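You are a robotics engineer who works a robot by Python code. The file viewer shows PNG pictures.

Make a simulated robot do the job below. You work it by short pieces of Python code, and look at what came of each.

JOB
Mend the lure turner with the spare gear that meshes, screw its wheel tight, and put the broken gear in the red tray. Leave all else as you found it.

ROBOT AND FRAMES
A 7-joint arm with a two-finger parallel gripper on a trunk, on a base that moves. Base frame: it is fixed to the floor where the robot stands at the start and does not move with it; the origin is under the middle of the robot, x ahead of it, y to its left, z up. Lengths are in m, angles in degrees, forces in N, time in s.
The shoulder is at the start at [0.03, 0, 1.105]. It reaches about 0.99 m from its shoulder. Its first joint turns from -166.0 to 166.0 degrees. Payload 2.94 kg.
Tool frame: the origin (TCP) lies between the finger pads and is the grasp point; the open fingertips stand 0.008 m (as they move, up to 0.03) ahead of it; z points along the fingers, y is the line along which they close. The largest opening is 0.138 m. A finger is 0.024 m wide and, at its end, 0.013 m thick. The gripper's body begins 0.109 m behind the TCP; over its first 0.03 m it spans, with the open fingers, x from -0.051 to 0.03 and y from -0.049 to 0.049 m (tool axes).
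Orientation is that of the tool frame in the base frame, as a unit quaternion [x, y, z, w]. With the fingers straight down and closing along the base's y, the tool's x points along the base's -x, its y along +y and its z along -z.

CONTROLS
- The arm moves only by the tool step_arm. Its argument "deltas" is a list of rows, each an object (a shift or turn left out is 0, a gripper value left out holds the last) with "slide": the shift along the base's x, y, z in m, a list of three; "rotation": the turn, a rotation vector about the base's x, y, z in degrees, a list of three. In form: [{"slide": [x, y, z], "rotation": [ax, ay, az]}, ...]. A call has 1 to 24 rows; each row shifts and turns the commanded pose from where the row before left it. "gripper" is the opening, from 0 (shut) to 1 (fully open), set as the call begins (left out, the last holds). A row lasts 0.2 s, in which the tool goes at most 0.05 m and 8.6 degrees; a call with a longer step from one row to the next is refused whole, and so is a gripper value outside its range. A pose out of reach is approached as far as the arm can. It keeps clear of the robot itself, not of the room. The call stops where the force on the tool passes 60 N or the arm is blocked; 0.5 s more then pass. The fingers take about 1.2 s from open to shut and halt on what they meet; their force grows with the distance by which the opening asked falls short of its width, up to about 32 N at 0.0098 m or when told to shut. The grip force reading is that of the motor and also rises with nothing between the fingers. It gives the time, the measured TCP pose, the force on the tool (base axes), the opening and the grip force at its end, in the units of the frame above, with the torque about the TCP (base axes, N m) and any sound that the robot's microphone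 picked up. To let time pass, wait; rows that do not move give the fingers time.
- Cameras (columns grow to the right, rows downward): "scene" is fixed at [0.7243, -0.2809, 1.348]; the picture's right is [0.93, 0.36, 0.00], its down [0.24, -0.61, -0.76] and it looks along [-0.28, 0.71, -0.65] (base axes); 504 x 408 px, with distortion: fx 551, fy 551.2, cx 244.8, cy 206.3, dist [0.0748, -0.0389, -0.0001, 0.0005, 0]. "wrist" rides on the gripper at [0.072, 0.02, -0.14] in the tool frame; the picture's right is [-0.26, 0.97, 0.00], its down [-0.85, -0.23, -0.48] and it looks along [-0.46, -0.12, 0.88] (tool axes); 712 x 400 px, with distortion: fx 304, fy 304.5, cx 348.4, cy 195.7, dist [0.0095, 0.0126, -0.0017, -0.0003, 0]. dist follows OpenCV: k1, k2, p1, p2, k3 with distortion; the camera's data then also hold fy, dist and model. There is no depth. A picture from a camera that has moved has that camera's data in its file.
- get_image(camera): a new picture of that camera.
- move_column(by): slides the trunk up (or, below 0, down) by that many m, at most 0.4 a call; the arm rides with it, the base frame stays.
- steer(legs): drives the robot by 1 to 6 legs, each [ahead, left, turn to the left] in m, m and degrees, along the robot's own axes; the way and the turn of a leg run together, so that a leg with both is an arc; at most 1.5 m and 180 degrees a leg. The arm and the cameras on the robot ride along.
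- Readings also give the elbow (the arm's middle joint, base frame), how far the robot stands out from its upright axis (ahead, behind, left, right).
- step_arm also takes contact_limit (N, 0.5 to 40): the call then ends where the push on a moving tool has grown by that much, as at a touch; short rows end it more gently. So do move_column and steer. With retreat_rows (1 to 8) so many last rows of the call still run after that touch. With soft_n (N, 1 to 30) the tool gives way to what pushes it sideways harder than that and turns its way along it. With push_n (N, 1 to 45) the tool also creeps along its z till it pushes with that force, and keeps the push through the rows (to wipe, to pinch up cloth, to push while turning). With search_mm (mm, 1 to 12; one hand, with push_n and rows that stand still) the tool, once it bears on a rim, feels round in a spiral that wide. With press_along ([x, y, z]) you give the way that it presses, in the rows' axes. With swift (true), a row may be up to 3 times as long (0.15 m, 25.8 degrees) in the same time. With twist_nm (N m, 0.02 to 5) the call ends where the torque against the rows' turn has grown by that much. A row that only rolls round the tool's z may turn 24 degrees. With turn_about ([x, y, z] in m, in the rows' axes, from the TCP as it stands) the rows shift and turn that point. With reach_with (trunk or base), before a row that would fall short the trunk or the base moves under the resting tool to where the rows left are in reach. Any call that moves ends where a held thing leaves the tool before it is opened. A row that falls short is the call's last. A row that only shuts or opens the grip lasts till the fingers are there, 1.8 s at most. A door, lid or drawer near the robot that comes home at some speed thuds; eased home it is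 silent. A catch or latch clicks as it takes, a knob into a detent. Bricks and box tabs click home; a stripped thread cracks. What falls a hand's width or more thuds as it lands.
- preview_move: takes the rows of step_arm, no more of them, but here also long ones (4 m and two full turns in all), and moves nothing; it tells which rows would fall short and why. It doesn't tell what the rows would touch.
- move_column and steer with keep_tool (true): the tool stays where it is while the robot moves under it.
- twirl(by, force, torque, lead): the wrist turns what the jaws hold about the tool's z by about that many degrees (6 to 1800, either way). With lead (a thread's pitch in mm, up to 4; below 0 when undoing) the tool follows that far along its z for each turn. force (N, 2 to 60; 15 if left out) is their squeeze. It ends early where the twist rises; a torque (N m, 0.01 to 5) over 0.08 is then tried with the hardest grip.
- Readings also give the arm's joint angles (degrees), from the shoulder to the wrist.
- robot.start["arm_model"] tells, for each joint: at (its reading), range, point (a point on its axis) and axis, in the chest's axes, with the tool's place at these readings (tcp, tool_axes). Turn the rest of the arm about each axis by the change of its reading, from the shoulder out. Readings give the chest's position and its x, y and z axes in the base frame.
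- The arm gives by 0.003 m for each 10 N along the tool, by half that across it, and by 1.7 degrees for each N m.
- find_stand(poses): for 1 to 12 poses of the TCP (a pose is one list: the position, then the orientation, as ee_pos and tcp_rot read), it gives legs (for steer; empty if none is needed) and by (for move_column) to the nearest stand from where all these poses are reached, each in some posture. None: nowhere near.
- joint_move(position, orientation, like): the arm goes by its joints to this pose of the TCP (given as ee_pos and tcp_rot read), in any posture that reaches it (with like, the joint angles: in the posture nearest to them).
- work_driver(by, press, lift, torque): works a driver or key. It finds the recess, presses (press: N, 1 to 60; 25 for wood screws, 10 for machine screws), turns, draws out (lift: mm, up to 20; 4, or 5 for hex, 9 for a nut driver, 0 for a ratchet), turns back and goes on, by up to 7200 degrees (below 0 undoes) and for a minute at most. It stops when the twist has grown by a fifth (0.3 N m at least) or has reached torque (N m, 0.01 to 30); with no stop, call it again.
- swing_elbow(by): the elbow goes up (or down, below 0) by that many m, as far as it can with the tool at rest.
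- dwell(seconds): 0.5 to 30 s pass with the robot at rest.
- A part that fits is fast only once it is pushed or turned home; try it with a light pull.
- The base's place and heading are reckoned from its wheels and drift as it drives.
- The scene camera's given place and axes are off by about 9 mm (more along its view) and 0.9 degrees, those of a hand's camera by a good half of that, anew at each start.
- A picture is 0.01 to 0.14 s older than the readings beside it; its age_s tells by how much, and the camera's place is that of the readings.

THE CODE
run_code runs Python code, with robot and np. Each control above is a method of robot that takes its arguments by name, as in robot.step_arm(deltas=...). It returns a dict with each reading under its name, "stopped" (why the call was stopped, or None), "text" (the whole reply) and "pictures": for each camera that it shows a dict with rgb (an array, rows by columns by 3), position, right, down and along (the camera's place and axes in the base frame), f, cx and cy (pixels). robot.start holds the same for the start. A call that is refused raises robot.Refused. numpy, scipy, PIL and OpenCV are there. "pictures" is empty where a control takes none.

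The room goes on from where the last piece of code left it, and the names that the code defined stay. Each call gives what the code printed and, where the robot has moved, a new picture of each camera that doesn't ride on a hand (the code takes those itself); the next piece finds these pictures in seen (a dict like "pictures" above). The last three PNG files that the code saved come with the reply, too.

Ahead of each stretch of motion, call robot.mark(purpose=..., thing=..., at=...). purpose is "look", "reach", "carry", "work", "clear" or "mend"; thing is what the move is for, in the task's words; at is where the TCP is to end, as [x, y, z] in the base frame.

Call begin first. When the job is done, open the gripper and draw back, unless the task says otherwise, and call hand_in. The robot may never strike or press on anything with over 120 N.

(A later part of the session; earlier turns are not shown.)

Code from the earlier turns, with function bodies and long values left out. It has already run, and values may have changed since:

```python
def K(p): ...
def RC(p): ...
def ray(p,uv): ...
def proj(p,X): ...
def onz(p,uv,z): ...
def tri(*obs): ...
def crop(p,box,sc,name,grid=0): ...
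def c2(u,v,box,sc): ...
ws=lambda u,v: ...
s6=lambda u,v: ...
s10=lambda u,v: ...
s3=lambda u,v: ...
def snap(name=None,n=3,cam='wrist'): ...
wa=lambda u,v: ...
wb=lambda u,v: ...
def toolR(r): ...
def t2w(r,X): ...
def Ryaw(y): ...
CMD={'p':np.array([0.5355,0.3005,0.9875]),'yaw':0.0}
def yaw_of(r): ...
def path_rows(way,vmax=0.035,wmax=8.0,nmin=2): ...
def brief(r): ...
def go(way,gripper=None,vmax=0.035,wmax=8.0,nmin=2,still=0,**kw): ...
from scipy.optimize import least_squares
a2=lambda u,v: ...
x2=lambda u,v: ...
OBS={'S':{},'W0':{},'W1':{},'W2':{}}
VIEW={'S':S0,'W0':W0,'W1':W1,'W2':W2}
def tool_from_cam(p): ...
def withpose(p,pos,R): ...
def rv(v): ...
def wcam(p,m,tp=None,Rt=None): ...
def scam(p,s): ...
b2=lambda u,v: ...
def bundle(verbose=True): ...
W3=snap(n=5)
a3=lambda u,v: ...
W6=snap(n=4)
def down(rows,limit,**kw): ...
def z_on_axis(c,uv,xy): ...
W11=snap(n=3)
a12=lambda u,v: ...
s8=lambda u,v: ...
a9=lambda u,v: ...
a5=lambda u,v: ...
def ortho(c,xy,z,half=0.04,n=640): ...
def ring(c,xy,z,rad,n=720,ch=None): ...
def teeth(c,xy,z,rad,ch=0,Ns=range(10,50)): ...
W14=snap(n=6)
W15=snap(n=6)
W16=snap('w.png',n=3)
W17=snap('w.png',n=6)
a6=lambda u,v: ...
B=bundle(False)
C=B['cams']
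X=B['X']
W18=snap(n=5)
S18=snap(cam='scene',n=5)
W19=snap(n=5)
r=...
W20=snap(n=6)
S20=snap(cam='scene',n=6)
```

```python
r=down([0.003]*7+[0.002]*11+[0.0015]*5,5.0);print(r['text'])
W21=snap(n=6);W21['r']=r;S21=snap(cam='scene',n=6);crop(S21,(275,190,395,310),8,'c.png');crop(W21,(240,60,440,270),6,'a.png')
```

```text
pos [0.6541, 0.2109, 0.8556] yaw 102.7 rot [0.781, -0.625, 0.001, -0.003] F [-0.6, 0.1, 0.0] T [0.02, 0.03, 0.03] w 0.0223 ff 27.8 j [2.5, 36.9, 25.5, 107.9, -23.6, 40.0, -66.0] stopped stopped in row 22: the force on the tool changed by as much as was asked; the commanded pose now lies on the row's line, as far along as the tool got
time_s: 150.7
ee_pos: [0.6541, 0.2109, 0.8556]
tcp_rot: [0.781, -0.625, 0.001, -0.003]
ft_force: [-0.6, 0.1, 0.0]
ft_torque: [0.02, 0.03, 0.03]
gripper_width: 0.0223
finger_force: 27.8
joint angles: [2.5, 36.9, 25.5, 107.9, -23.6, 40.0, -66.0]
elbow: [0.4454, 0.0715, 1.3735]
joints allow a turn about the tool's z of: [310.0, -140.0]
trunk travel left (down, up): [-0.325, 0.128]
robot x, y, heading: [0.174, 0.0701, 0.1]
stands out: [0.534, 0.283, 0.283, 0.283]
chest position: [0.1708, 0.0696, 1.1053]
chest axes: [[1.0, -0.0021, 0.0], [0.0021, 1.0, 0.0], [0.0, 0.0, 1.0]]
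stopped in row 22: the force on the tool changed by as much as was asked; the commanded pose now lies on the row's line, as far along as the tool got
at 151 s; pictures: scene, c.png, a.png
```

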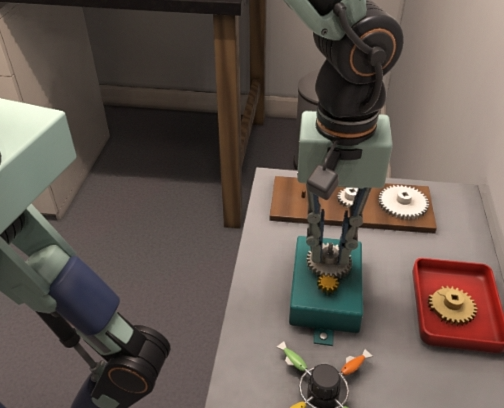

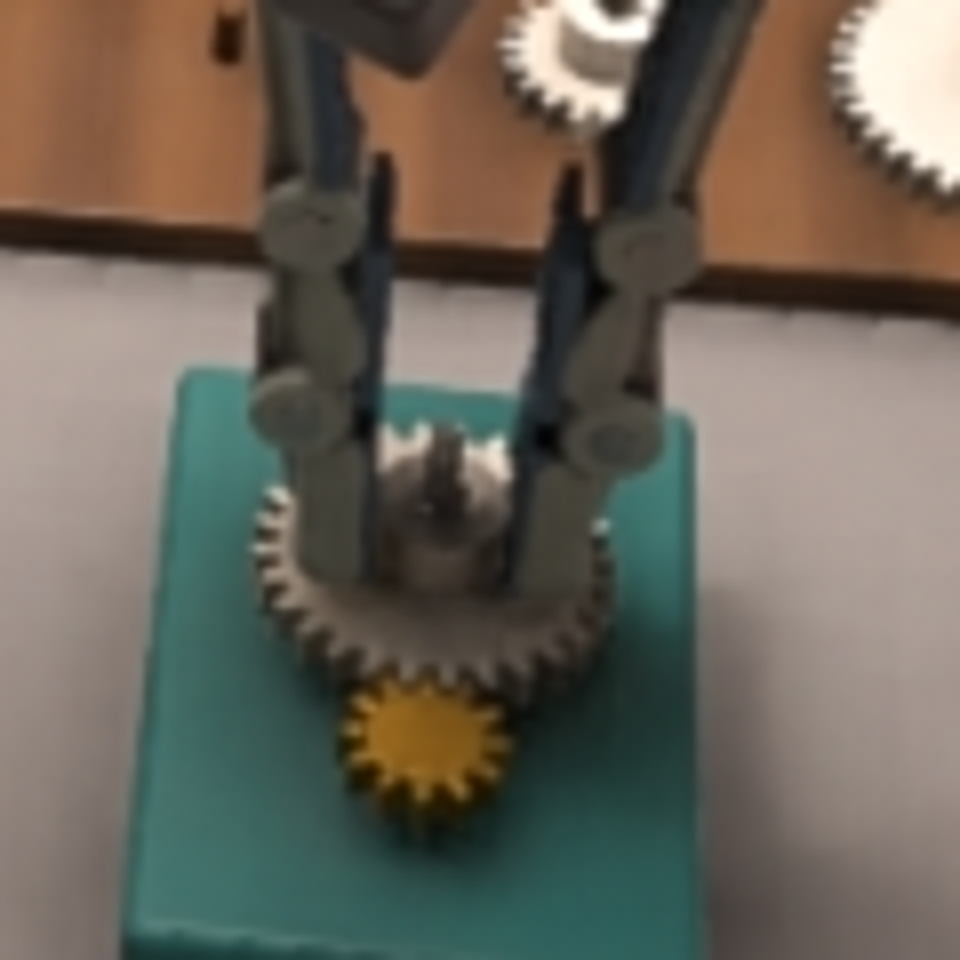

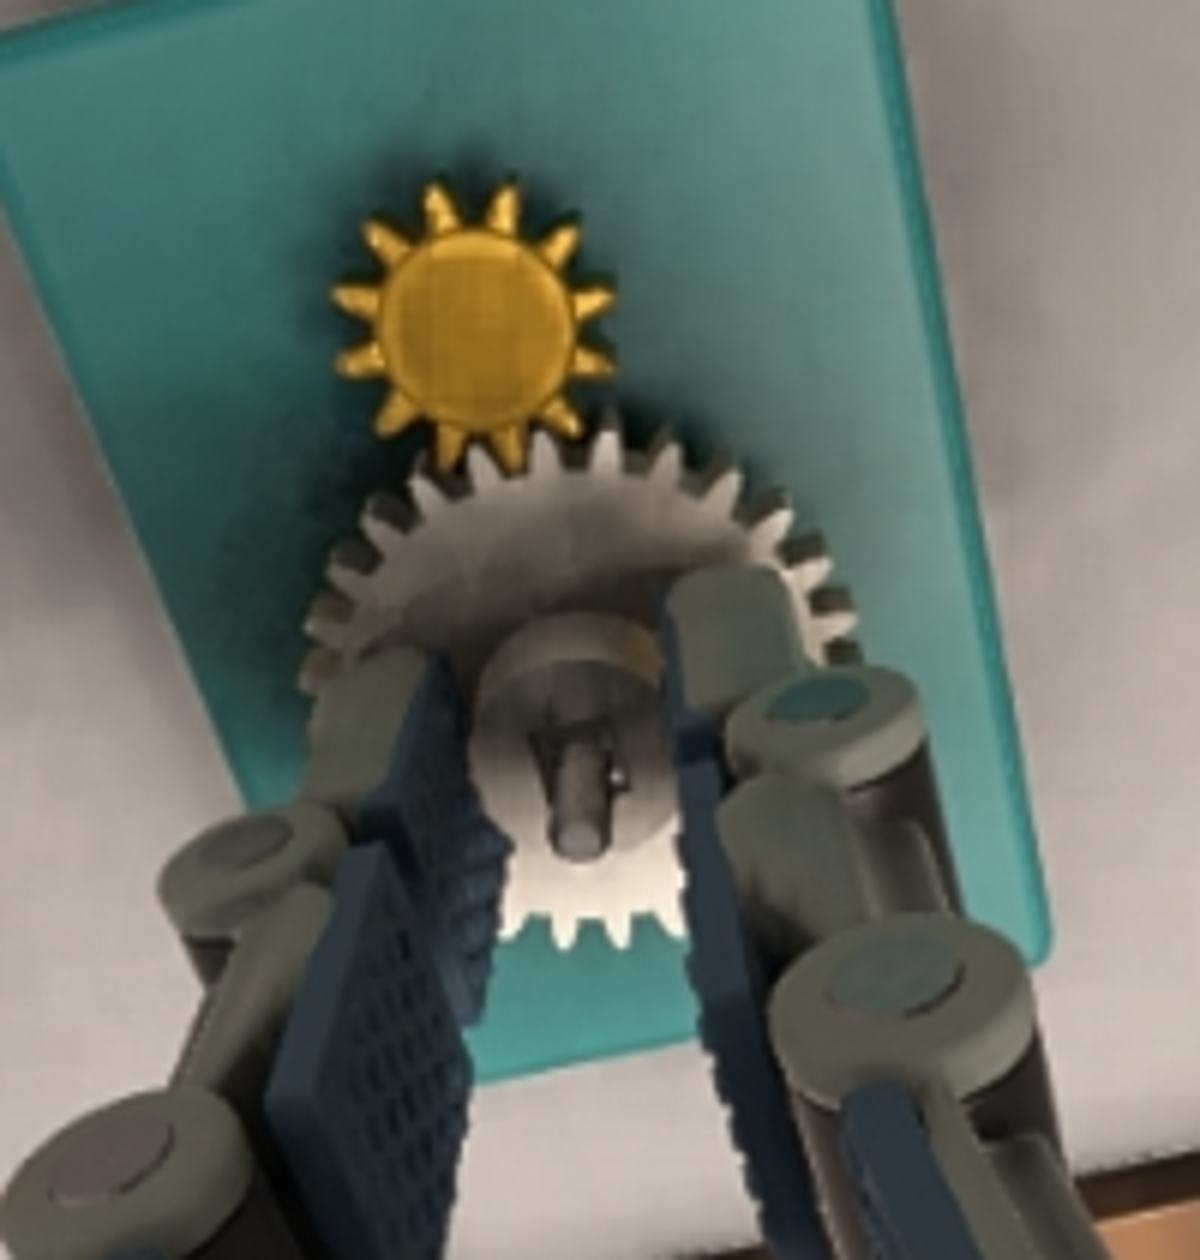

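```python
robot.mark(purpose='clear',thing='spare gear that meshes',at=[0.654,0.211,0.895])
r=robot.step_arm(deltas=[{'slide':[0,0,0]}],gripper=0.34);brief(r)
r=go([([0.6538,0.2114,0.893],102.6)],vmax=0.02)
W22=snap(n=6);W22['r']=r;crop(W22,(260,60,420,220),8,'a.png')
robot.mark(purpose='reach',thing='wheel of the lure turner',at=[0.689,0.051,0.824])
r=go([([0.665,0.16,0.897],102.6),([0.684,0.07,0.875],102.6),([0.6886,0.0506,0.853],102.6)],vmax=0.03)
W23=snap(n=5);W23['r']=r;crop(W23,(200,30,490,300),4,'b.png');crop(W11,(200,30,490,300),4,'c.png')
```

```text
pos [0.6541, 0.2108, 0.8556] yaw 102.7 rot [0.781, -0.625, 0.001, -0.003] F [0.0, -0.9, -0.7] T [-0.01, -0.01, -0.05] w 0.0468 ff 0.1 j [2.6, 36.9, 25.5, 107.9, -23.6, 40.0, -66.0] stopped None
pos [0.6533, 0.2106, 0.8938] yaw 102.7 rot [0.781, -0.625, 0.001, -0.003] F [0.1, -0.7, 0.0] T [0.0, 0.04, -0.01] w 0.0468 ff 0.0 j [4.4, 32.8, 27.7, 107.3, -21.1, 44.5, -68.0] stopped None
pos [0.6895, 0.0492, 0.8559] yaw 102.7 rot [0.781, -0.625, 0.001, -0.004] F [0.3, -0.4, -0.3] T [0.01, 0.02, 0.03] w 0.0468 ff 0.0 j [21.5, 38.3, 24.7, 104.9, -22.7, 41.3, -87.0] stopped None
at 154 s; pictures: scene, a.png, b.png, c.png
```

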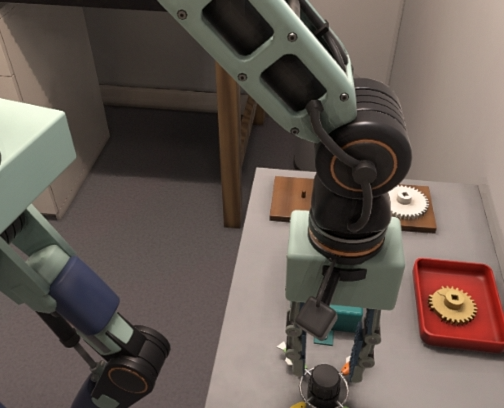

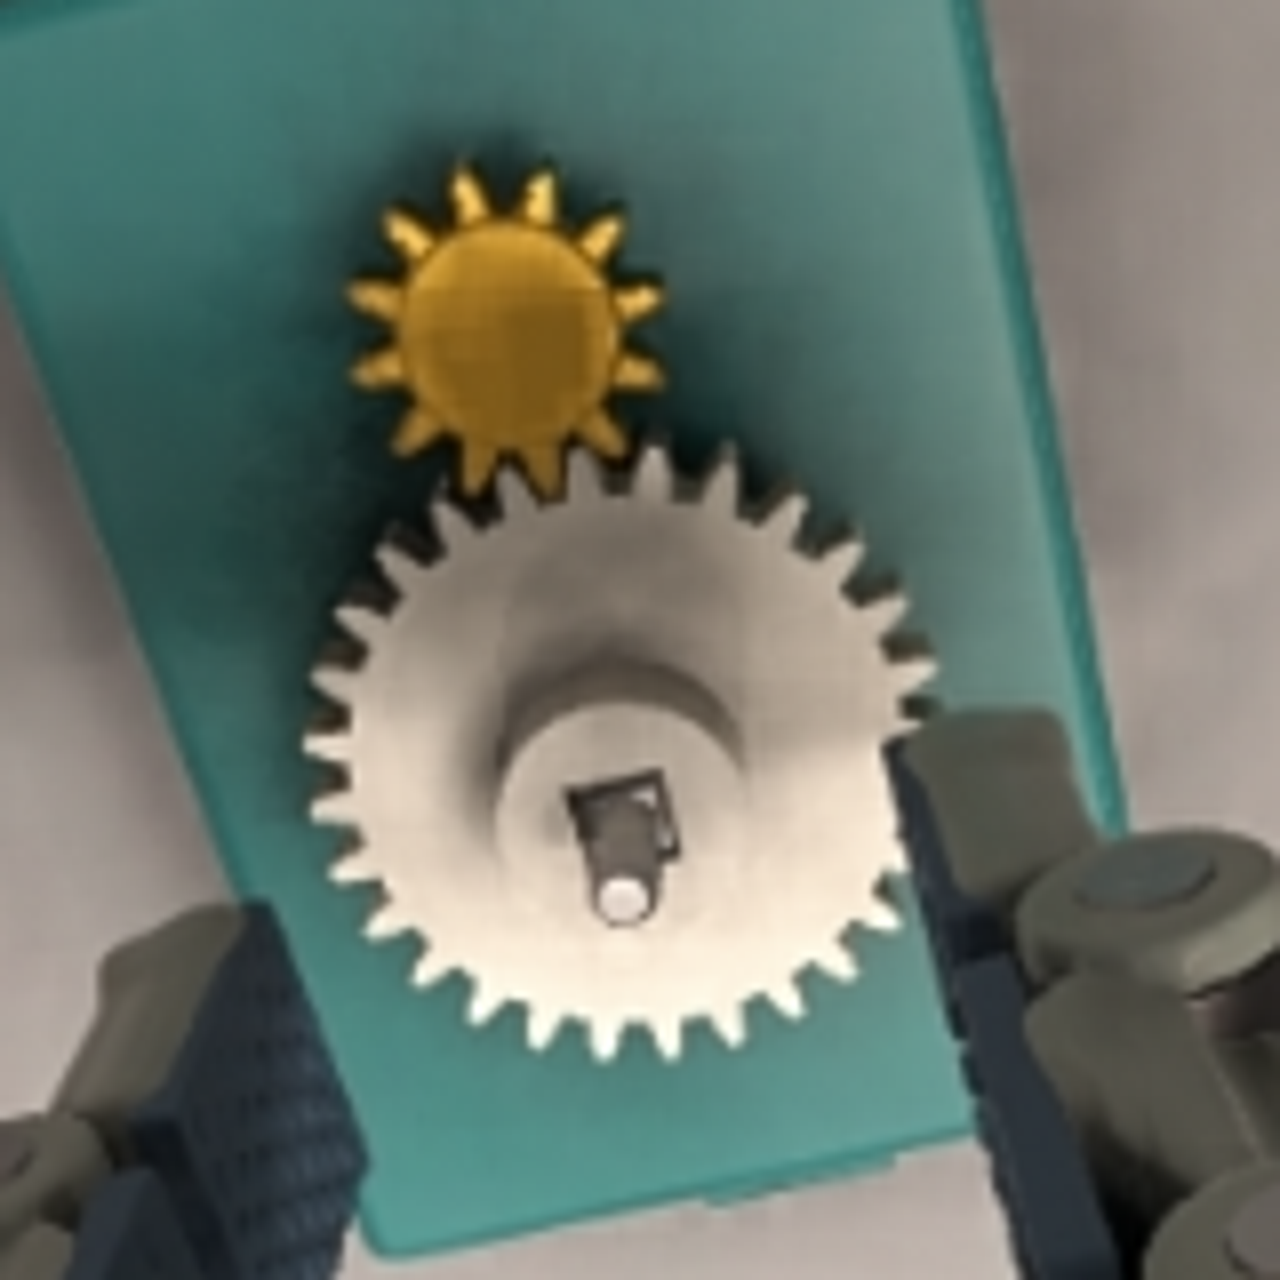

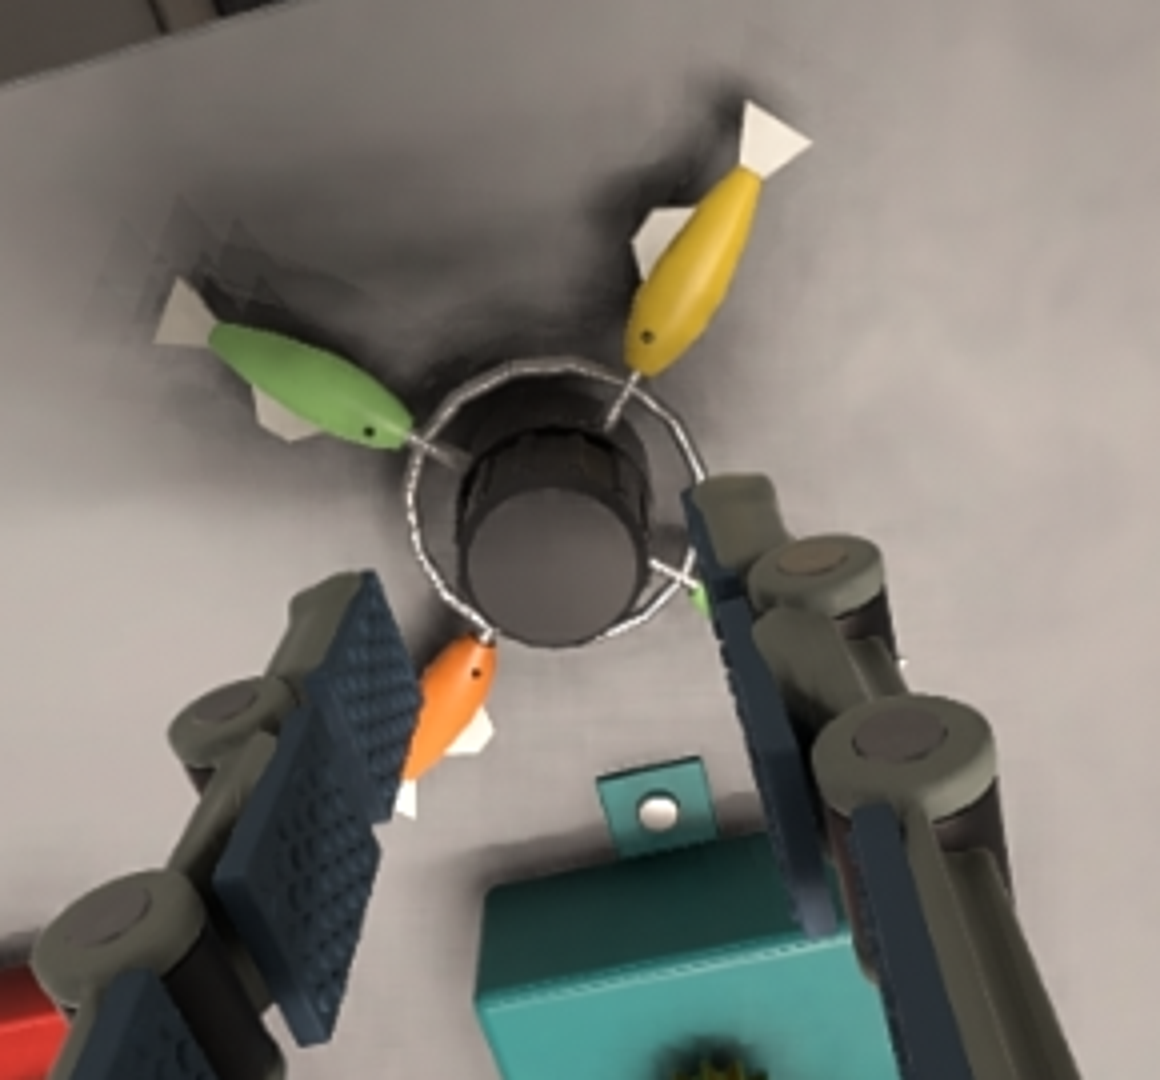

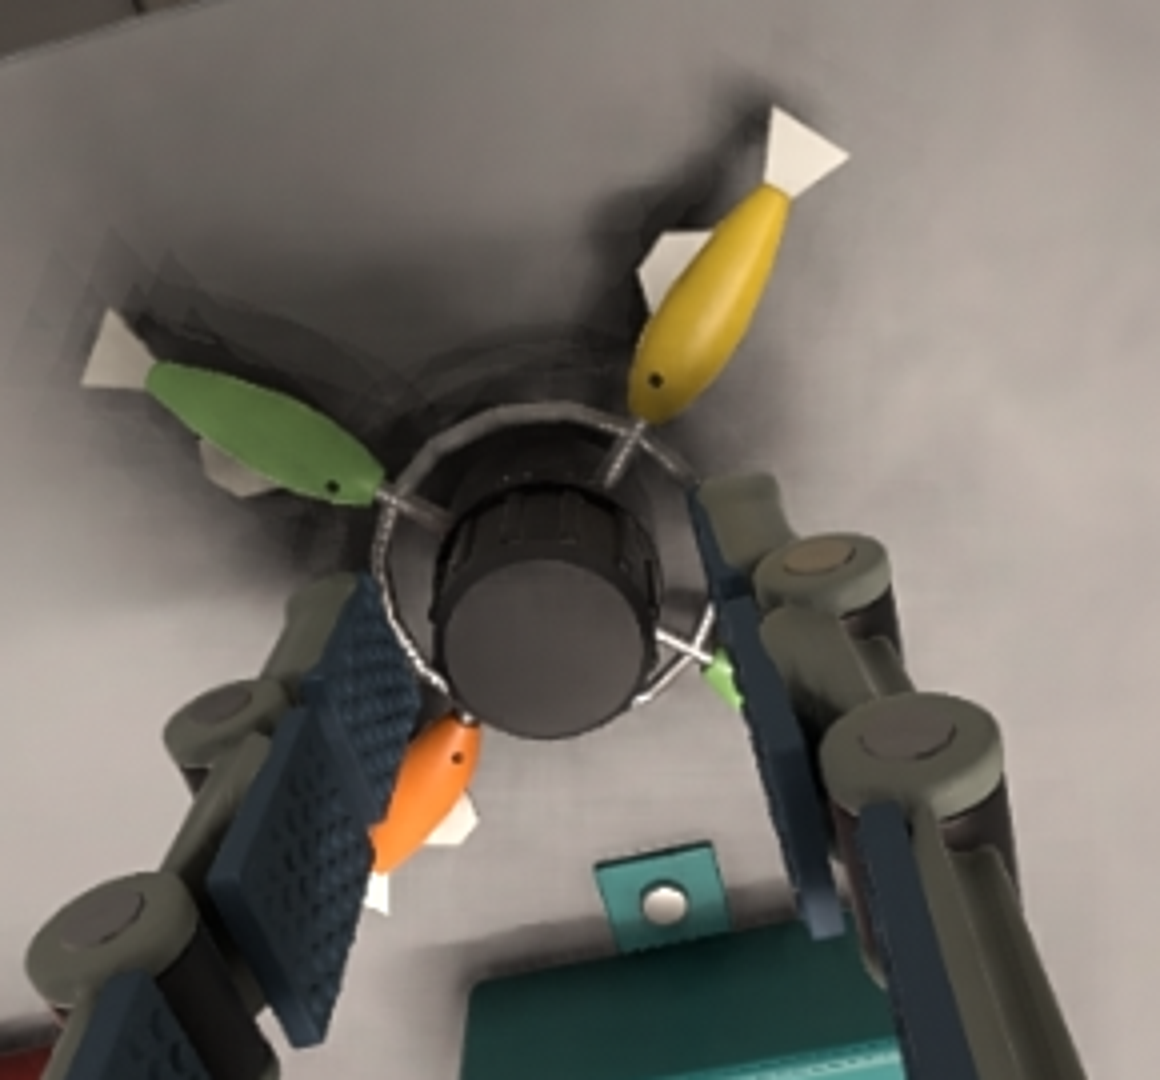

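```python
X=B['X'];wc=np.mean([X[k] for k in ['o_ccw','o_cw','g_cw','g_ccw','y_cw','y_ccw','h_cw','h_ccw']],0);print(wc)
WM={k:X[k]-wc for k in ['o_ccw','o_cw','g_cw','g_ccw','y_cw','y_ccw','h_cw','h_ccw','eo','eg','ey']}
WM['eh']=WM['eg']*[-1,-1,1]
def wheel_pose(p,obs,guess,ang):
    c=wcam(p,B['m']);tp_,Rt=tool_from_cam(p)
    def f(x):
        Rz=rv([0,0,x[3]]);return np.concatenate([proj(c,x[:3]+Rz@WM[k])-uv for k,uv in obs.items()])
    s=least_squares(f,np.r_[guess,np.radians(ang)],x_scale=0.001)
    print('wheel',s.x[:3],'ang %.1f'%np.degrees(s.x[3]),'rms %.2f'%np.sqrt((s.fun**2).mean()),'rel world',s.x[:3]-tp_,'in tool',Rt.T@(s.x[:3]-tp_),'tool z',Rt[:,2]);return s.x
wheel_pose(W23,{'y_ccw':a5(747,98),'y_cw':a5(813,143),'h_cw':a5(179,275),'h_ccw':a5(152,344),'ey':a5(647,337),'eh':a5(369,431),'eo':a5(476,673),'o_ccw':a5(416,819)},[0.689,0.051,0.79],2)
wheel_pose(W11,{'y_ccw':a5(773,104),'y_cw':a5(851,155),'h_cw':a5(110,306),'h_ccw':a5(80,386),'ey':a5(656,380),'eh':a5(332,486),'eo':a5(458,758),'o_ccw':a5(389,914)},[0.689,0.051,0.79],2)
wheel_pose(W3,{k:v for k,v in OBS['W3'].items() if k in WM},wc,0)
print(CMD)
```

```text
[0.654  0.211  0.8512]
wheel [0.6904 0.0483 0.7861] ang 1.9 rms 0.36 rel world [-0.0002  0.0016 -0.0702] in tool [-0.0014  0.0004  0.0702] tool z [ 0.0064  0.004  -1.    ]
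wheel [0.6893 0.0495 0.7848] ang 1.9 rms 0.36 rel world [ 0.0001 -0.0001 -0.0381] in tool [0.     0.0002 0.0381] tool z [ 0.0066 -0.0017 -1.    ]
wheel [0.653  0.2107 0.8515] ang 0.1 rms 0.13 rel world [ 0.001  -0.0009 -0.0379] in tool [-0.0011  0.0009  0.0379] tool z [-0.0039 -0.0009 -1.    ]
{'p': array([0.6886, 0.0506, 0.853 ]), 'yaw': np.float64(102.6)}
at 154 s; pictures: none, as the robot has not moved
```

```python
r=go([([0.6886,0.0521,0.838],102.6),([0.6886,0.0521,0.8215],102.6)],vmax=0.011)
W24=snap(n=5);W24['r']=r;crop(W24,(200,30,490,300),4,'b.png')
```

```text
pos [0.6884, 0.0521, 0.8238] yaw 102.7 rot [0.781, -0.625, 0.001, -0.003] F [-0.1, -0.1, 0.5] T [-0.03, 0.01, 0.01] w 0.0468 ff 0.0 j [19.5, 41.9, 22.7, 105.0, -24.7, 37.6, -85.0] stopped None
at 155 s; pictures: scene, b.png
```

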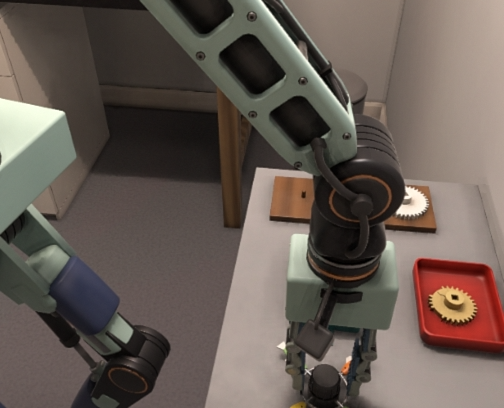

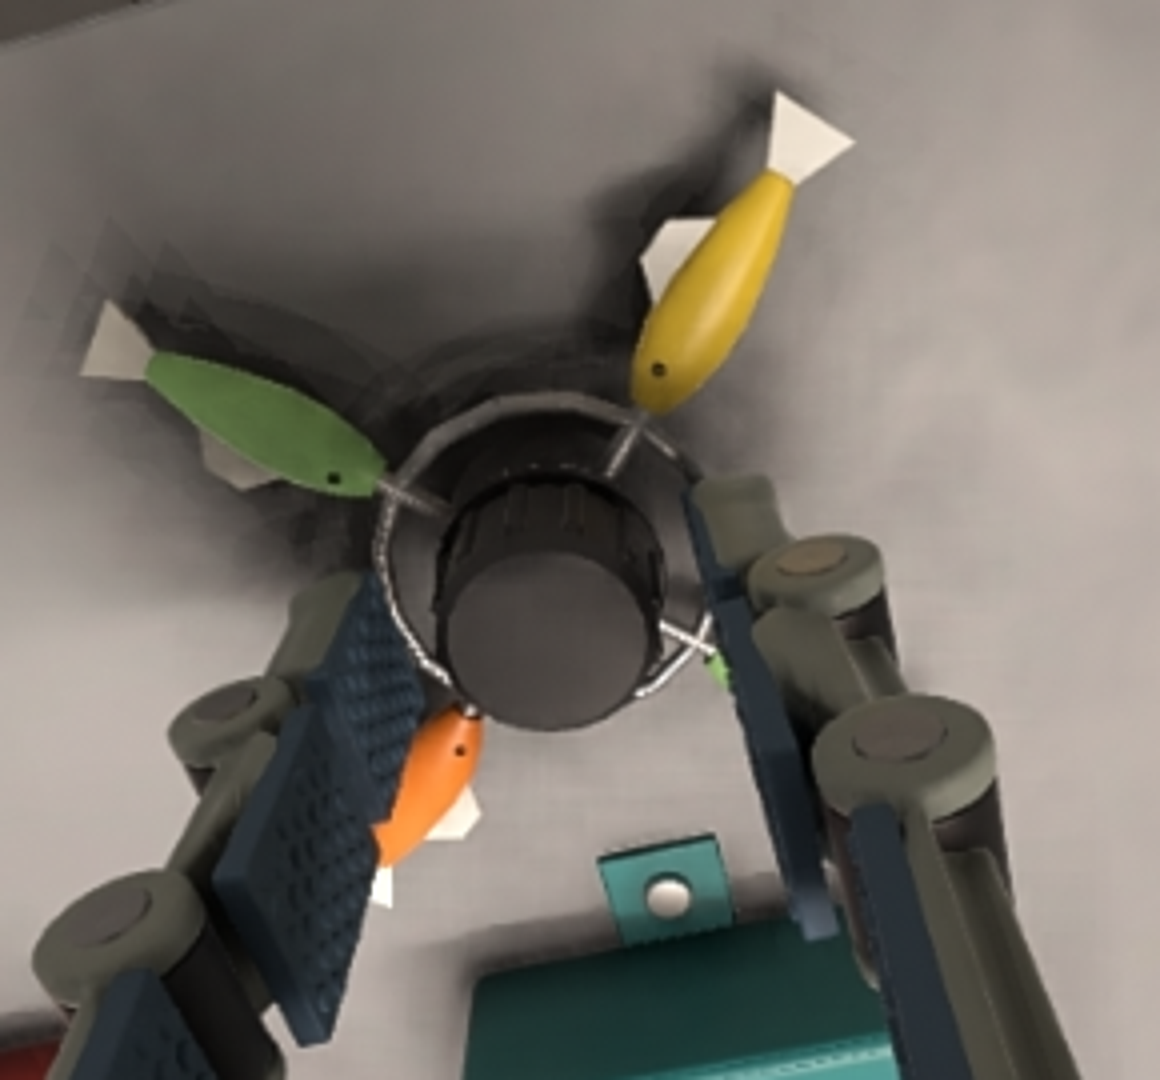

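```python
x=wheel_pose(W24,{'y_ccw':a5(777,90),'y_cw':a5(856,142),'h_cw':a5(108,298),'h_ccw':a5(79,376),'ey':a5(658,370),'eh':a5(334,478),'eo':a5(460,750),'o_ccw':a5(392,908)},[0.689,0.051,0.79],2)
r=go([(CMD['p']+[0.0002,-0.0015,0.0003],102.6)],nmin=1)
r=robot.step_arm(deltas=[{'slide':[0,0,0]}]*2,gripper=0.0);brief(r)
off=np.array(r['ee_pos'])-CMD['p'];print(off)
robot.mark(purpose='carry',thing='wheel of the lure turner',at=[0.654,0.211,0.895])
r=go([([0.6888,0.052,0.86],102.6),([0.68,0.09,0.905],102.6),([0.665,0.16,0.922],102.6),([0.6538,0.2114,0.92],102.6),([0.6538,0.2114,0.911],102.6)],vmax=0.024)
W25=snap(n=5);W25['r']=r;crop(W25,(200,30,490,300),4,'b.png');S25=snap(cam='scene',n=6);crop(S25,(275,170,395,310),8,'c.png')
```

```text
wheel [0.6894 0.0484 0.7843] ang 1.9 rms 0.37 rel world [-0.0004 -0.0016 -0.0377] in tool [0.0015 0.001  0.0377] tool z [ 0.0081  0.0025 -1.    ]
pos [0.6891, 0.052, 0.8232] yaw 102.7 rot [0.781, -0.625, 0.001, -0.003] F [0.8, 0.1, -0.6] T [0.01, 0.0, -0.02] w 0.0468 ff 0.1 j [19.6, 41.9, 22.7, 105.0, -24.7, 37.7, -85.1] stopped None
pos [0.6889, 0.0519, 0.8231] yaw 102.7 rot [0.781, -0.625, 0.001, -0.003] F [1.3, -0.8, 0.0] T [0.02, 0.0, -0.05] w 0.0311 ff 31.9 j [19.7, 41.9, 22.7, 105.0, -24.7, 37.6, -85.2] stopped None
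[0.0001 0.0013 0.0013]
pos [0.6547, 0.2103, 0.9105] yaw 102.6 rot [0.78, -0.625, 0.001, -0.002] F [-0.8, 0.0, 0.2] T [0.01, -0.03, 0.03] w 0.0311 ff 31.8 j [5.3, 31.3, 28.8, 106.6, -20.0, 46.8, -68.9] stopped None
at 159 s; pictures: scene, b.png, c.png
```

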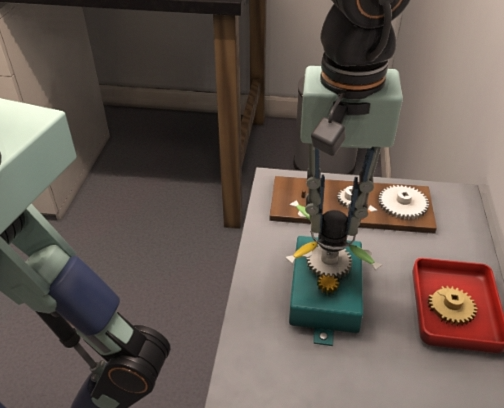

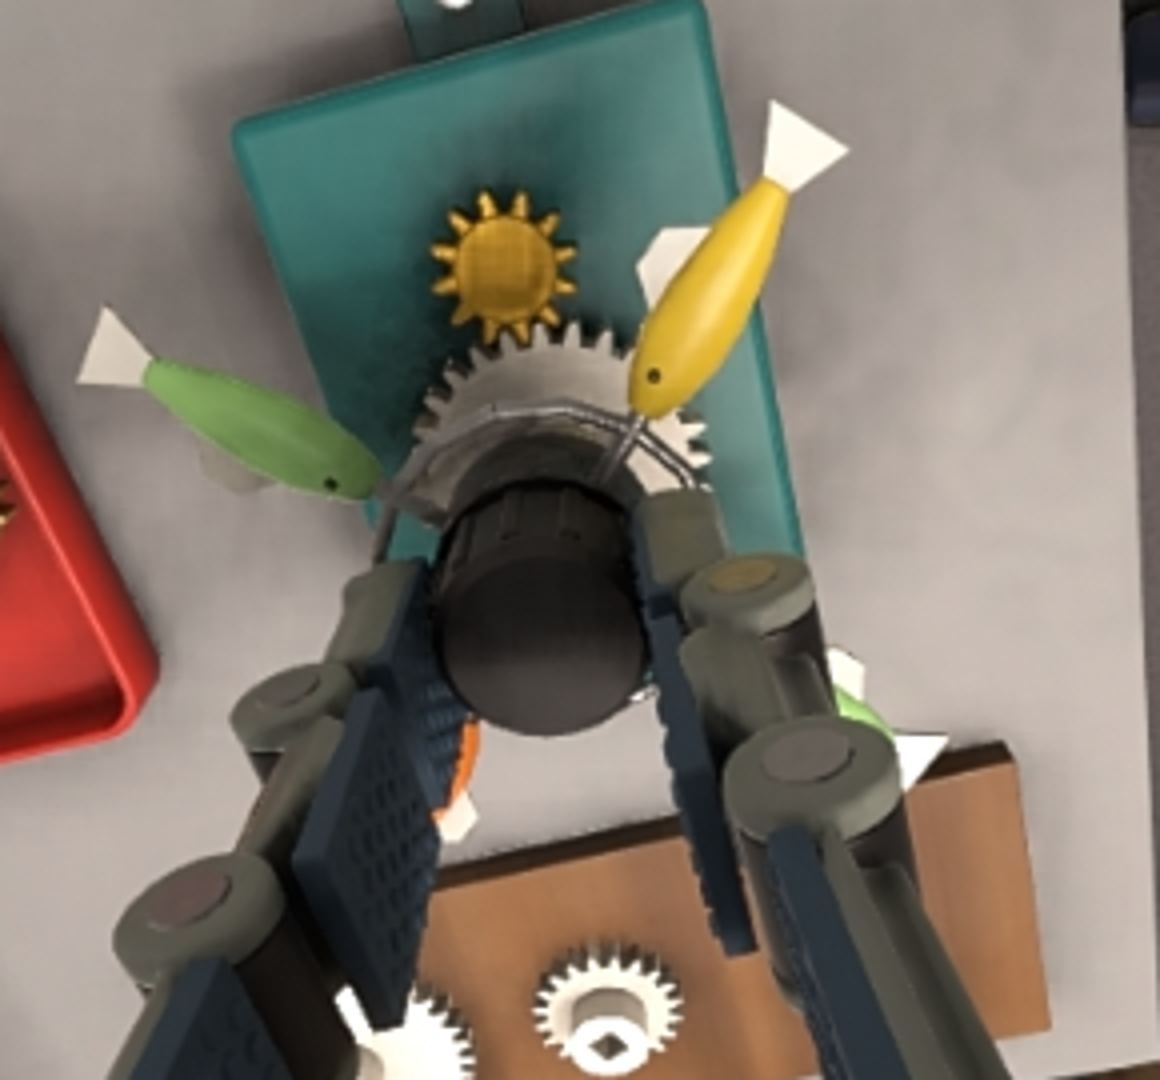

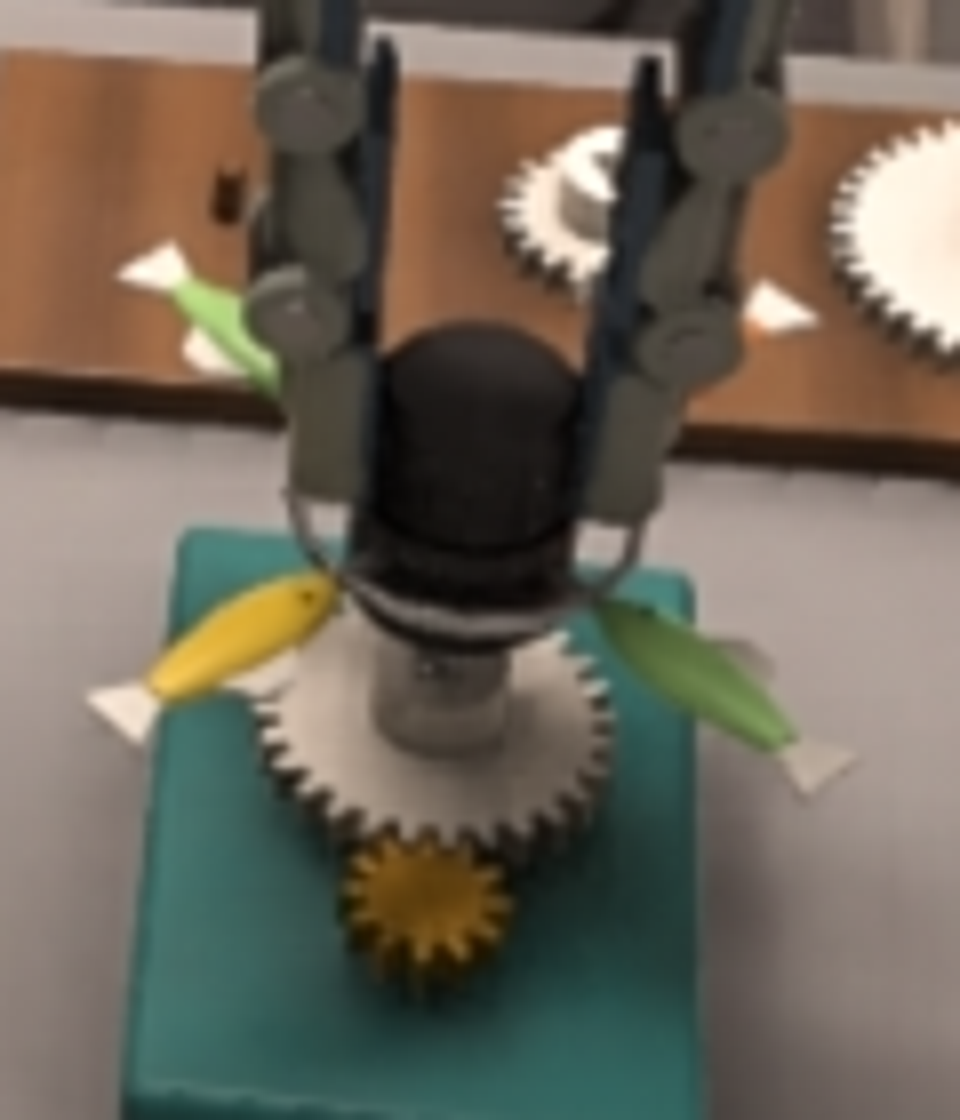

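```python
x=wheel_pose(W25,{'y_ccw':a5(772,98),'y_cw':a5(850,150),'h_cw':a5(106,305),'h_ccw':a5(77,383),'ey':a5(654,376),'eh':a5(331,484),'g_ccw':a5(949,735)},[0.654,0.211,0.87],2)
c=wcam(W25,B['m']);pin=onz(c,a5(504,267),X['pin'][2]);print('pin',pin,X['pin'],'stud seen',pin+X['stud']-X['pin'],'wheel-stud',x[:3]-(pin+X['stud']-X['pin']))
x5=wheel_pose(W6,{'y_ccw':a5(769,106),'y_cw':a5(846,156),'h_cw':a5(108,318),'h_ccw':a5(80,395),'ey':a5(654,382),'eh':a5(333,494),'eo':a5(461,764)},[0.654,0.211,0.85],4)
c=wcam(W6,B['m']);pin=onz(c,a5(500,286),X['pin'][2]);print('reference wheel-stud',x5[:3]-(pin+X['stud']-X['pin']))
```

```text
wheel [0.656  0.2091 0.8709] ang 2.0 rms 0.42 rel world [ 0.0002 -0.0005 -0.0382] in tool [0.0006 0.0002 0.0382] tool z [ 0.0067  0.0041 -0.9999]
pin [0.6631 0.1707 0.8225] [0.6624 0.1709 0.8225] stud seen [0.6549 0.2107 0.8491] wheel-stud [ 0.001  -0.0016  0.0218]
wheel [0.6552 0.2109 0.8535] ang 4.6 rms 0.38 rel world [-0.0002  0.0002 -0.0378] in tool [-0.0006  0.0002  0.0377] tool z [ 0.0032 -0.0097 -0.9999]
reference wheel-stud [-0.0002 -0.0001  0.0044]
at 159 s; pictures: none, as the robot has not moved
```

```python
rows=[{'slide':[-0.0007,0.0013,-0.001]},{'slide':[0,0,-0.002]}]+[{'slide':[0,0,-0.0015]}]*13
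r=robot.step_arm(deltas=rows,contact_limit=3.0);brief(r);print(r['text'])
CMD['p']+=[-0.0007,0.0013,0];CMD['p'][2]=r['ee_pos'][2]
W26=snap(n=5);W26['r']=r;crop(W26,(200,30,490,300),4,'b.png');S26=snap(cam='scene',n=6);crop(S26,(275,170,395,310),8,'c.png')
```

```text
pos [0.6533, 0.2115, 0.8938] yaw 102.6 rot [0.78, -0.625, 0.001, -0.002] F [0.3, 0.4, -0.3] T [0.01, 0.01, 0.01] w 0.0311 ff 31.5 j [4.3, 32.9, 27.9, 107.2, -21.1, 44.7, -67.8] stopped stopped in row 13: the force on the tool changed by as much as was asked; the commanded pose now lies on the row's line, as far along as the tool got
time_s: 162.5
ee_pos: [0.6533, 0.2115, 0.8938]
tcp_rot: [0.78, -0.625, 0.001, -0.002]
ft_force: [0.3, 0.4, -0.3]
ft_torque: [0.01, 0.01, 0.01]
gripper_width: 0.0311
finger_force: 31.5
joint angles: [4.3, 32.9, 27.9, 107.2, -21.1, 44.7, -67.8]
elbow: [0.4247, 0.0674, 1.3917]
joints allow a turn about the tool's z of: [310.0, -140.0]
trunk travel left (down, up): [-0.325, 0.128]
robot x, y, heading: [0.174, 0.0701, 0.1]
stands out: [0.534, 0.283, 0.283, 0.283]
chest position: [0.1708, 0.0696, 1.1053]
chest axes: [[1.0, -0.0021, 0.0], [0.0021, 1.0, 0.0], [0.0, 0.0, 1.0]]
stopped in row 13: the force on the tool changed by as much as was asked; the commanded pose now lies on the row's line, as far along as the tool got
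at 163 s; pictures: scene, b.png, c.png
```

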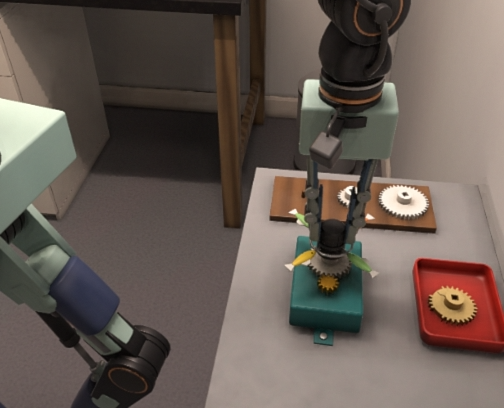

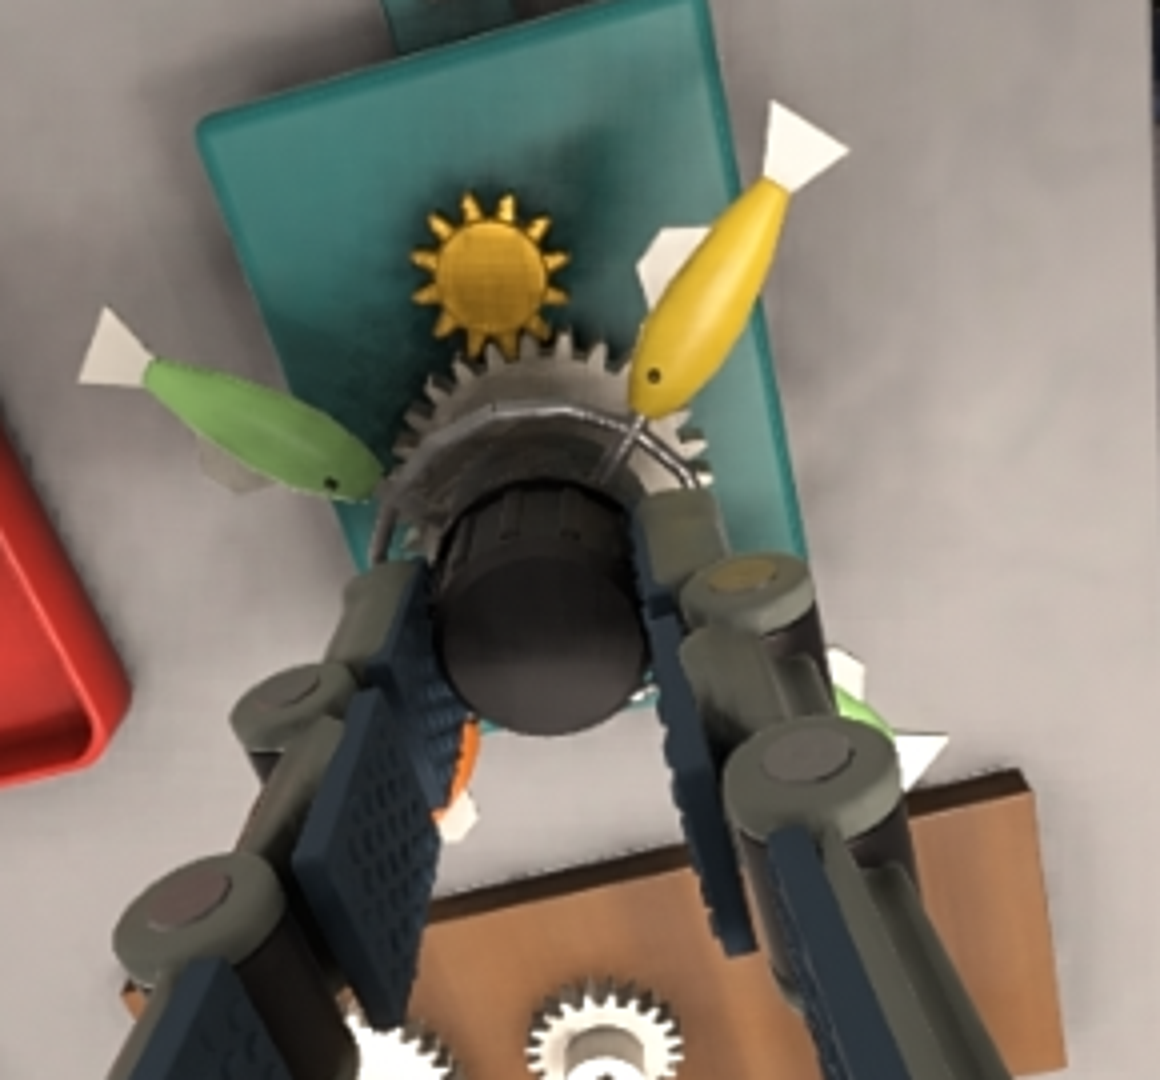

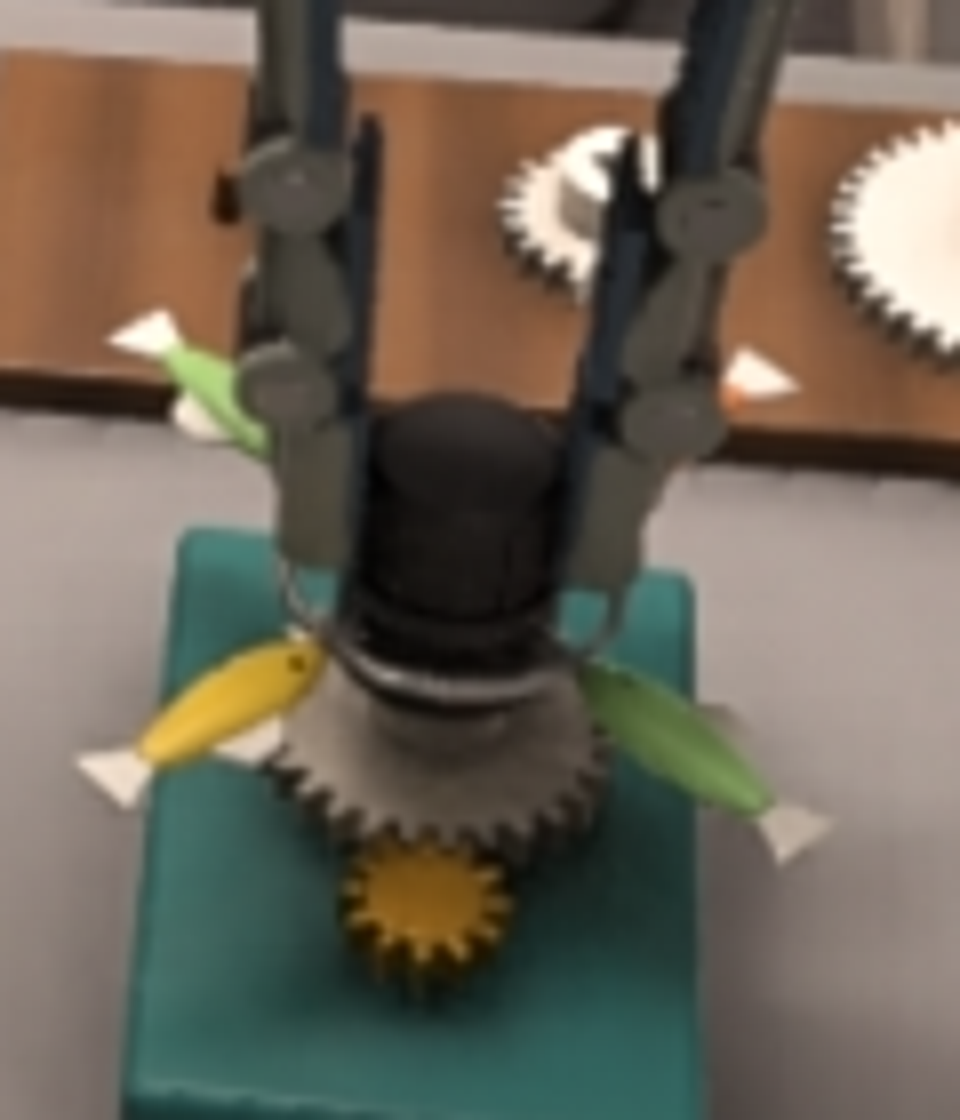

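```python
robot.mark(purpose='work',thing='wheel of the lure turner',at=[0.654,0.211,0.89])
rows=[{'slide':[0,0,0]}]+[{'rotation':[0,0,-d]} for d in [6,10,14]+[15]*14+[10,6,4]]
r=robot.step_arm(deltas=rows,push_n=4,twist_nm=0.3);brief(r);print(r['text'])
W27=snap(n=5);W27['r']=r;crop(W27,(200,30,490,300),4,'b.png');S27=snap(cam='scene',n=6);crop(S27,(275,170,395,310),8,'c.png')
```

```text
pos [0.6516, 0.2117, 0.893] yaw -157.5 rot [0.981, 0.195, -0.001, -0.002] F [-1.7, -3.6, 2.8] T [0.02, -0.1, 0.01] w 0.0311 ff 32.0 j [-44.3, 34.8, -34.2, 106.9, 26.6, 46.4, 153.4] stopped None
time_s: 167.1
ee_pos: [0.6516, 0.2117, 0.893]
tcp_rot: [0.981, 0.195, -0.001, -0.002]
ft_force: [-1.7, -3.6, 2.8]
ft_torque: [0.02, -0.1, 0.01]
gripper_width: 0.0311
finger_force: 32.0
joint angles: [-44.3, 34.8, -34.2, 106.9, 26.6, 46.4, 153.4]
elbow: [0.3771, 0.2154, 1.3821]
joints allow a turn about the tool's z of: [50.0, -360.0]
trunk travel left (down, up): [-0.325, 0.128]
robot x, y, heading: [0.174, 0.0701, 0.1]
stands out: [0.578, 0.283, 0.283, 0.283]
chest position: [0.1705, 0.0693, 1.1053]
chest axes: [[1.0, -0.0022, 0.0004], [0.0022, 1.0, 0.0003], [-0.0004, -0.0003, 1.0]]
at 167 s; pictures: scene, b.png, c.png
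```

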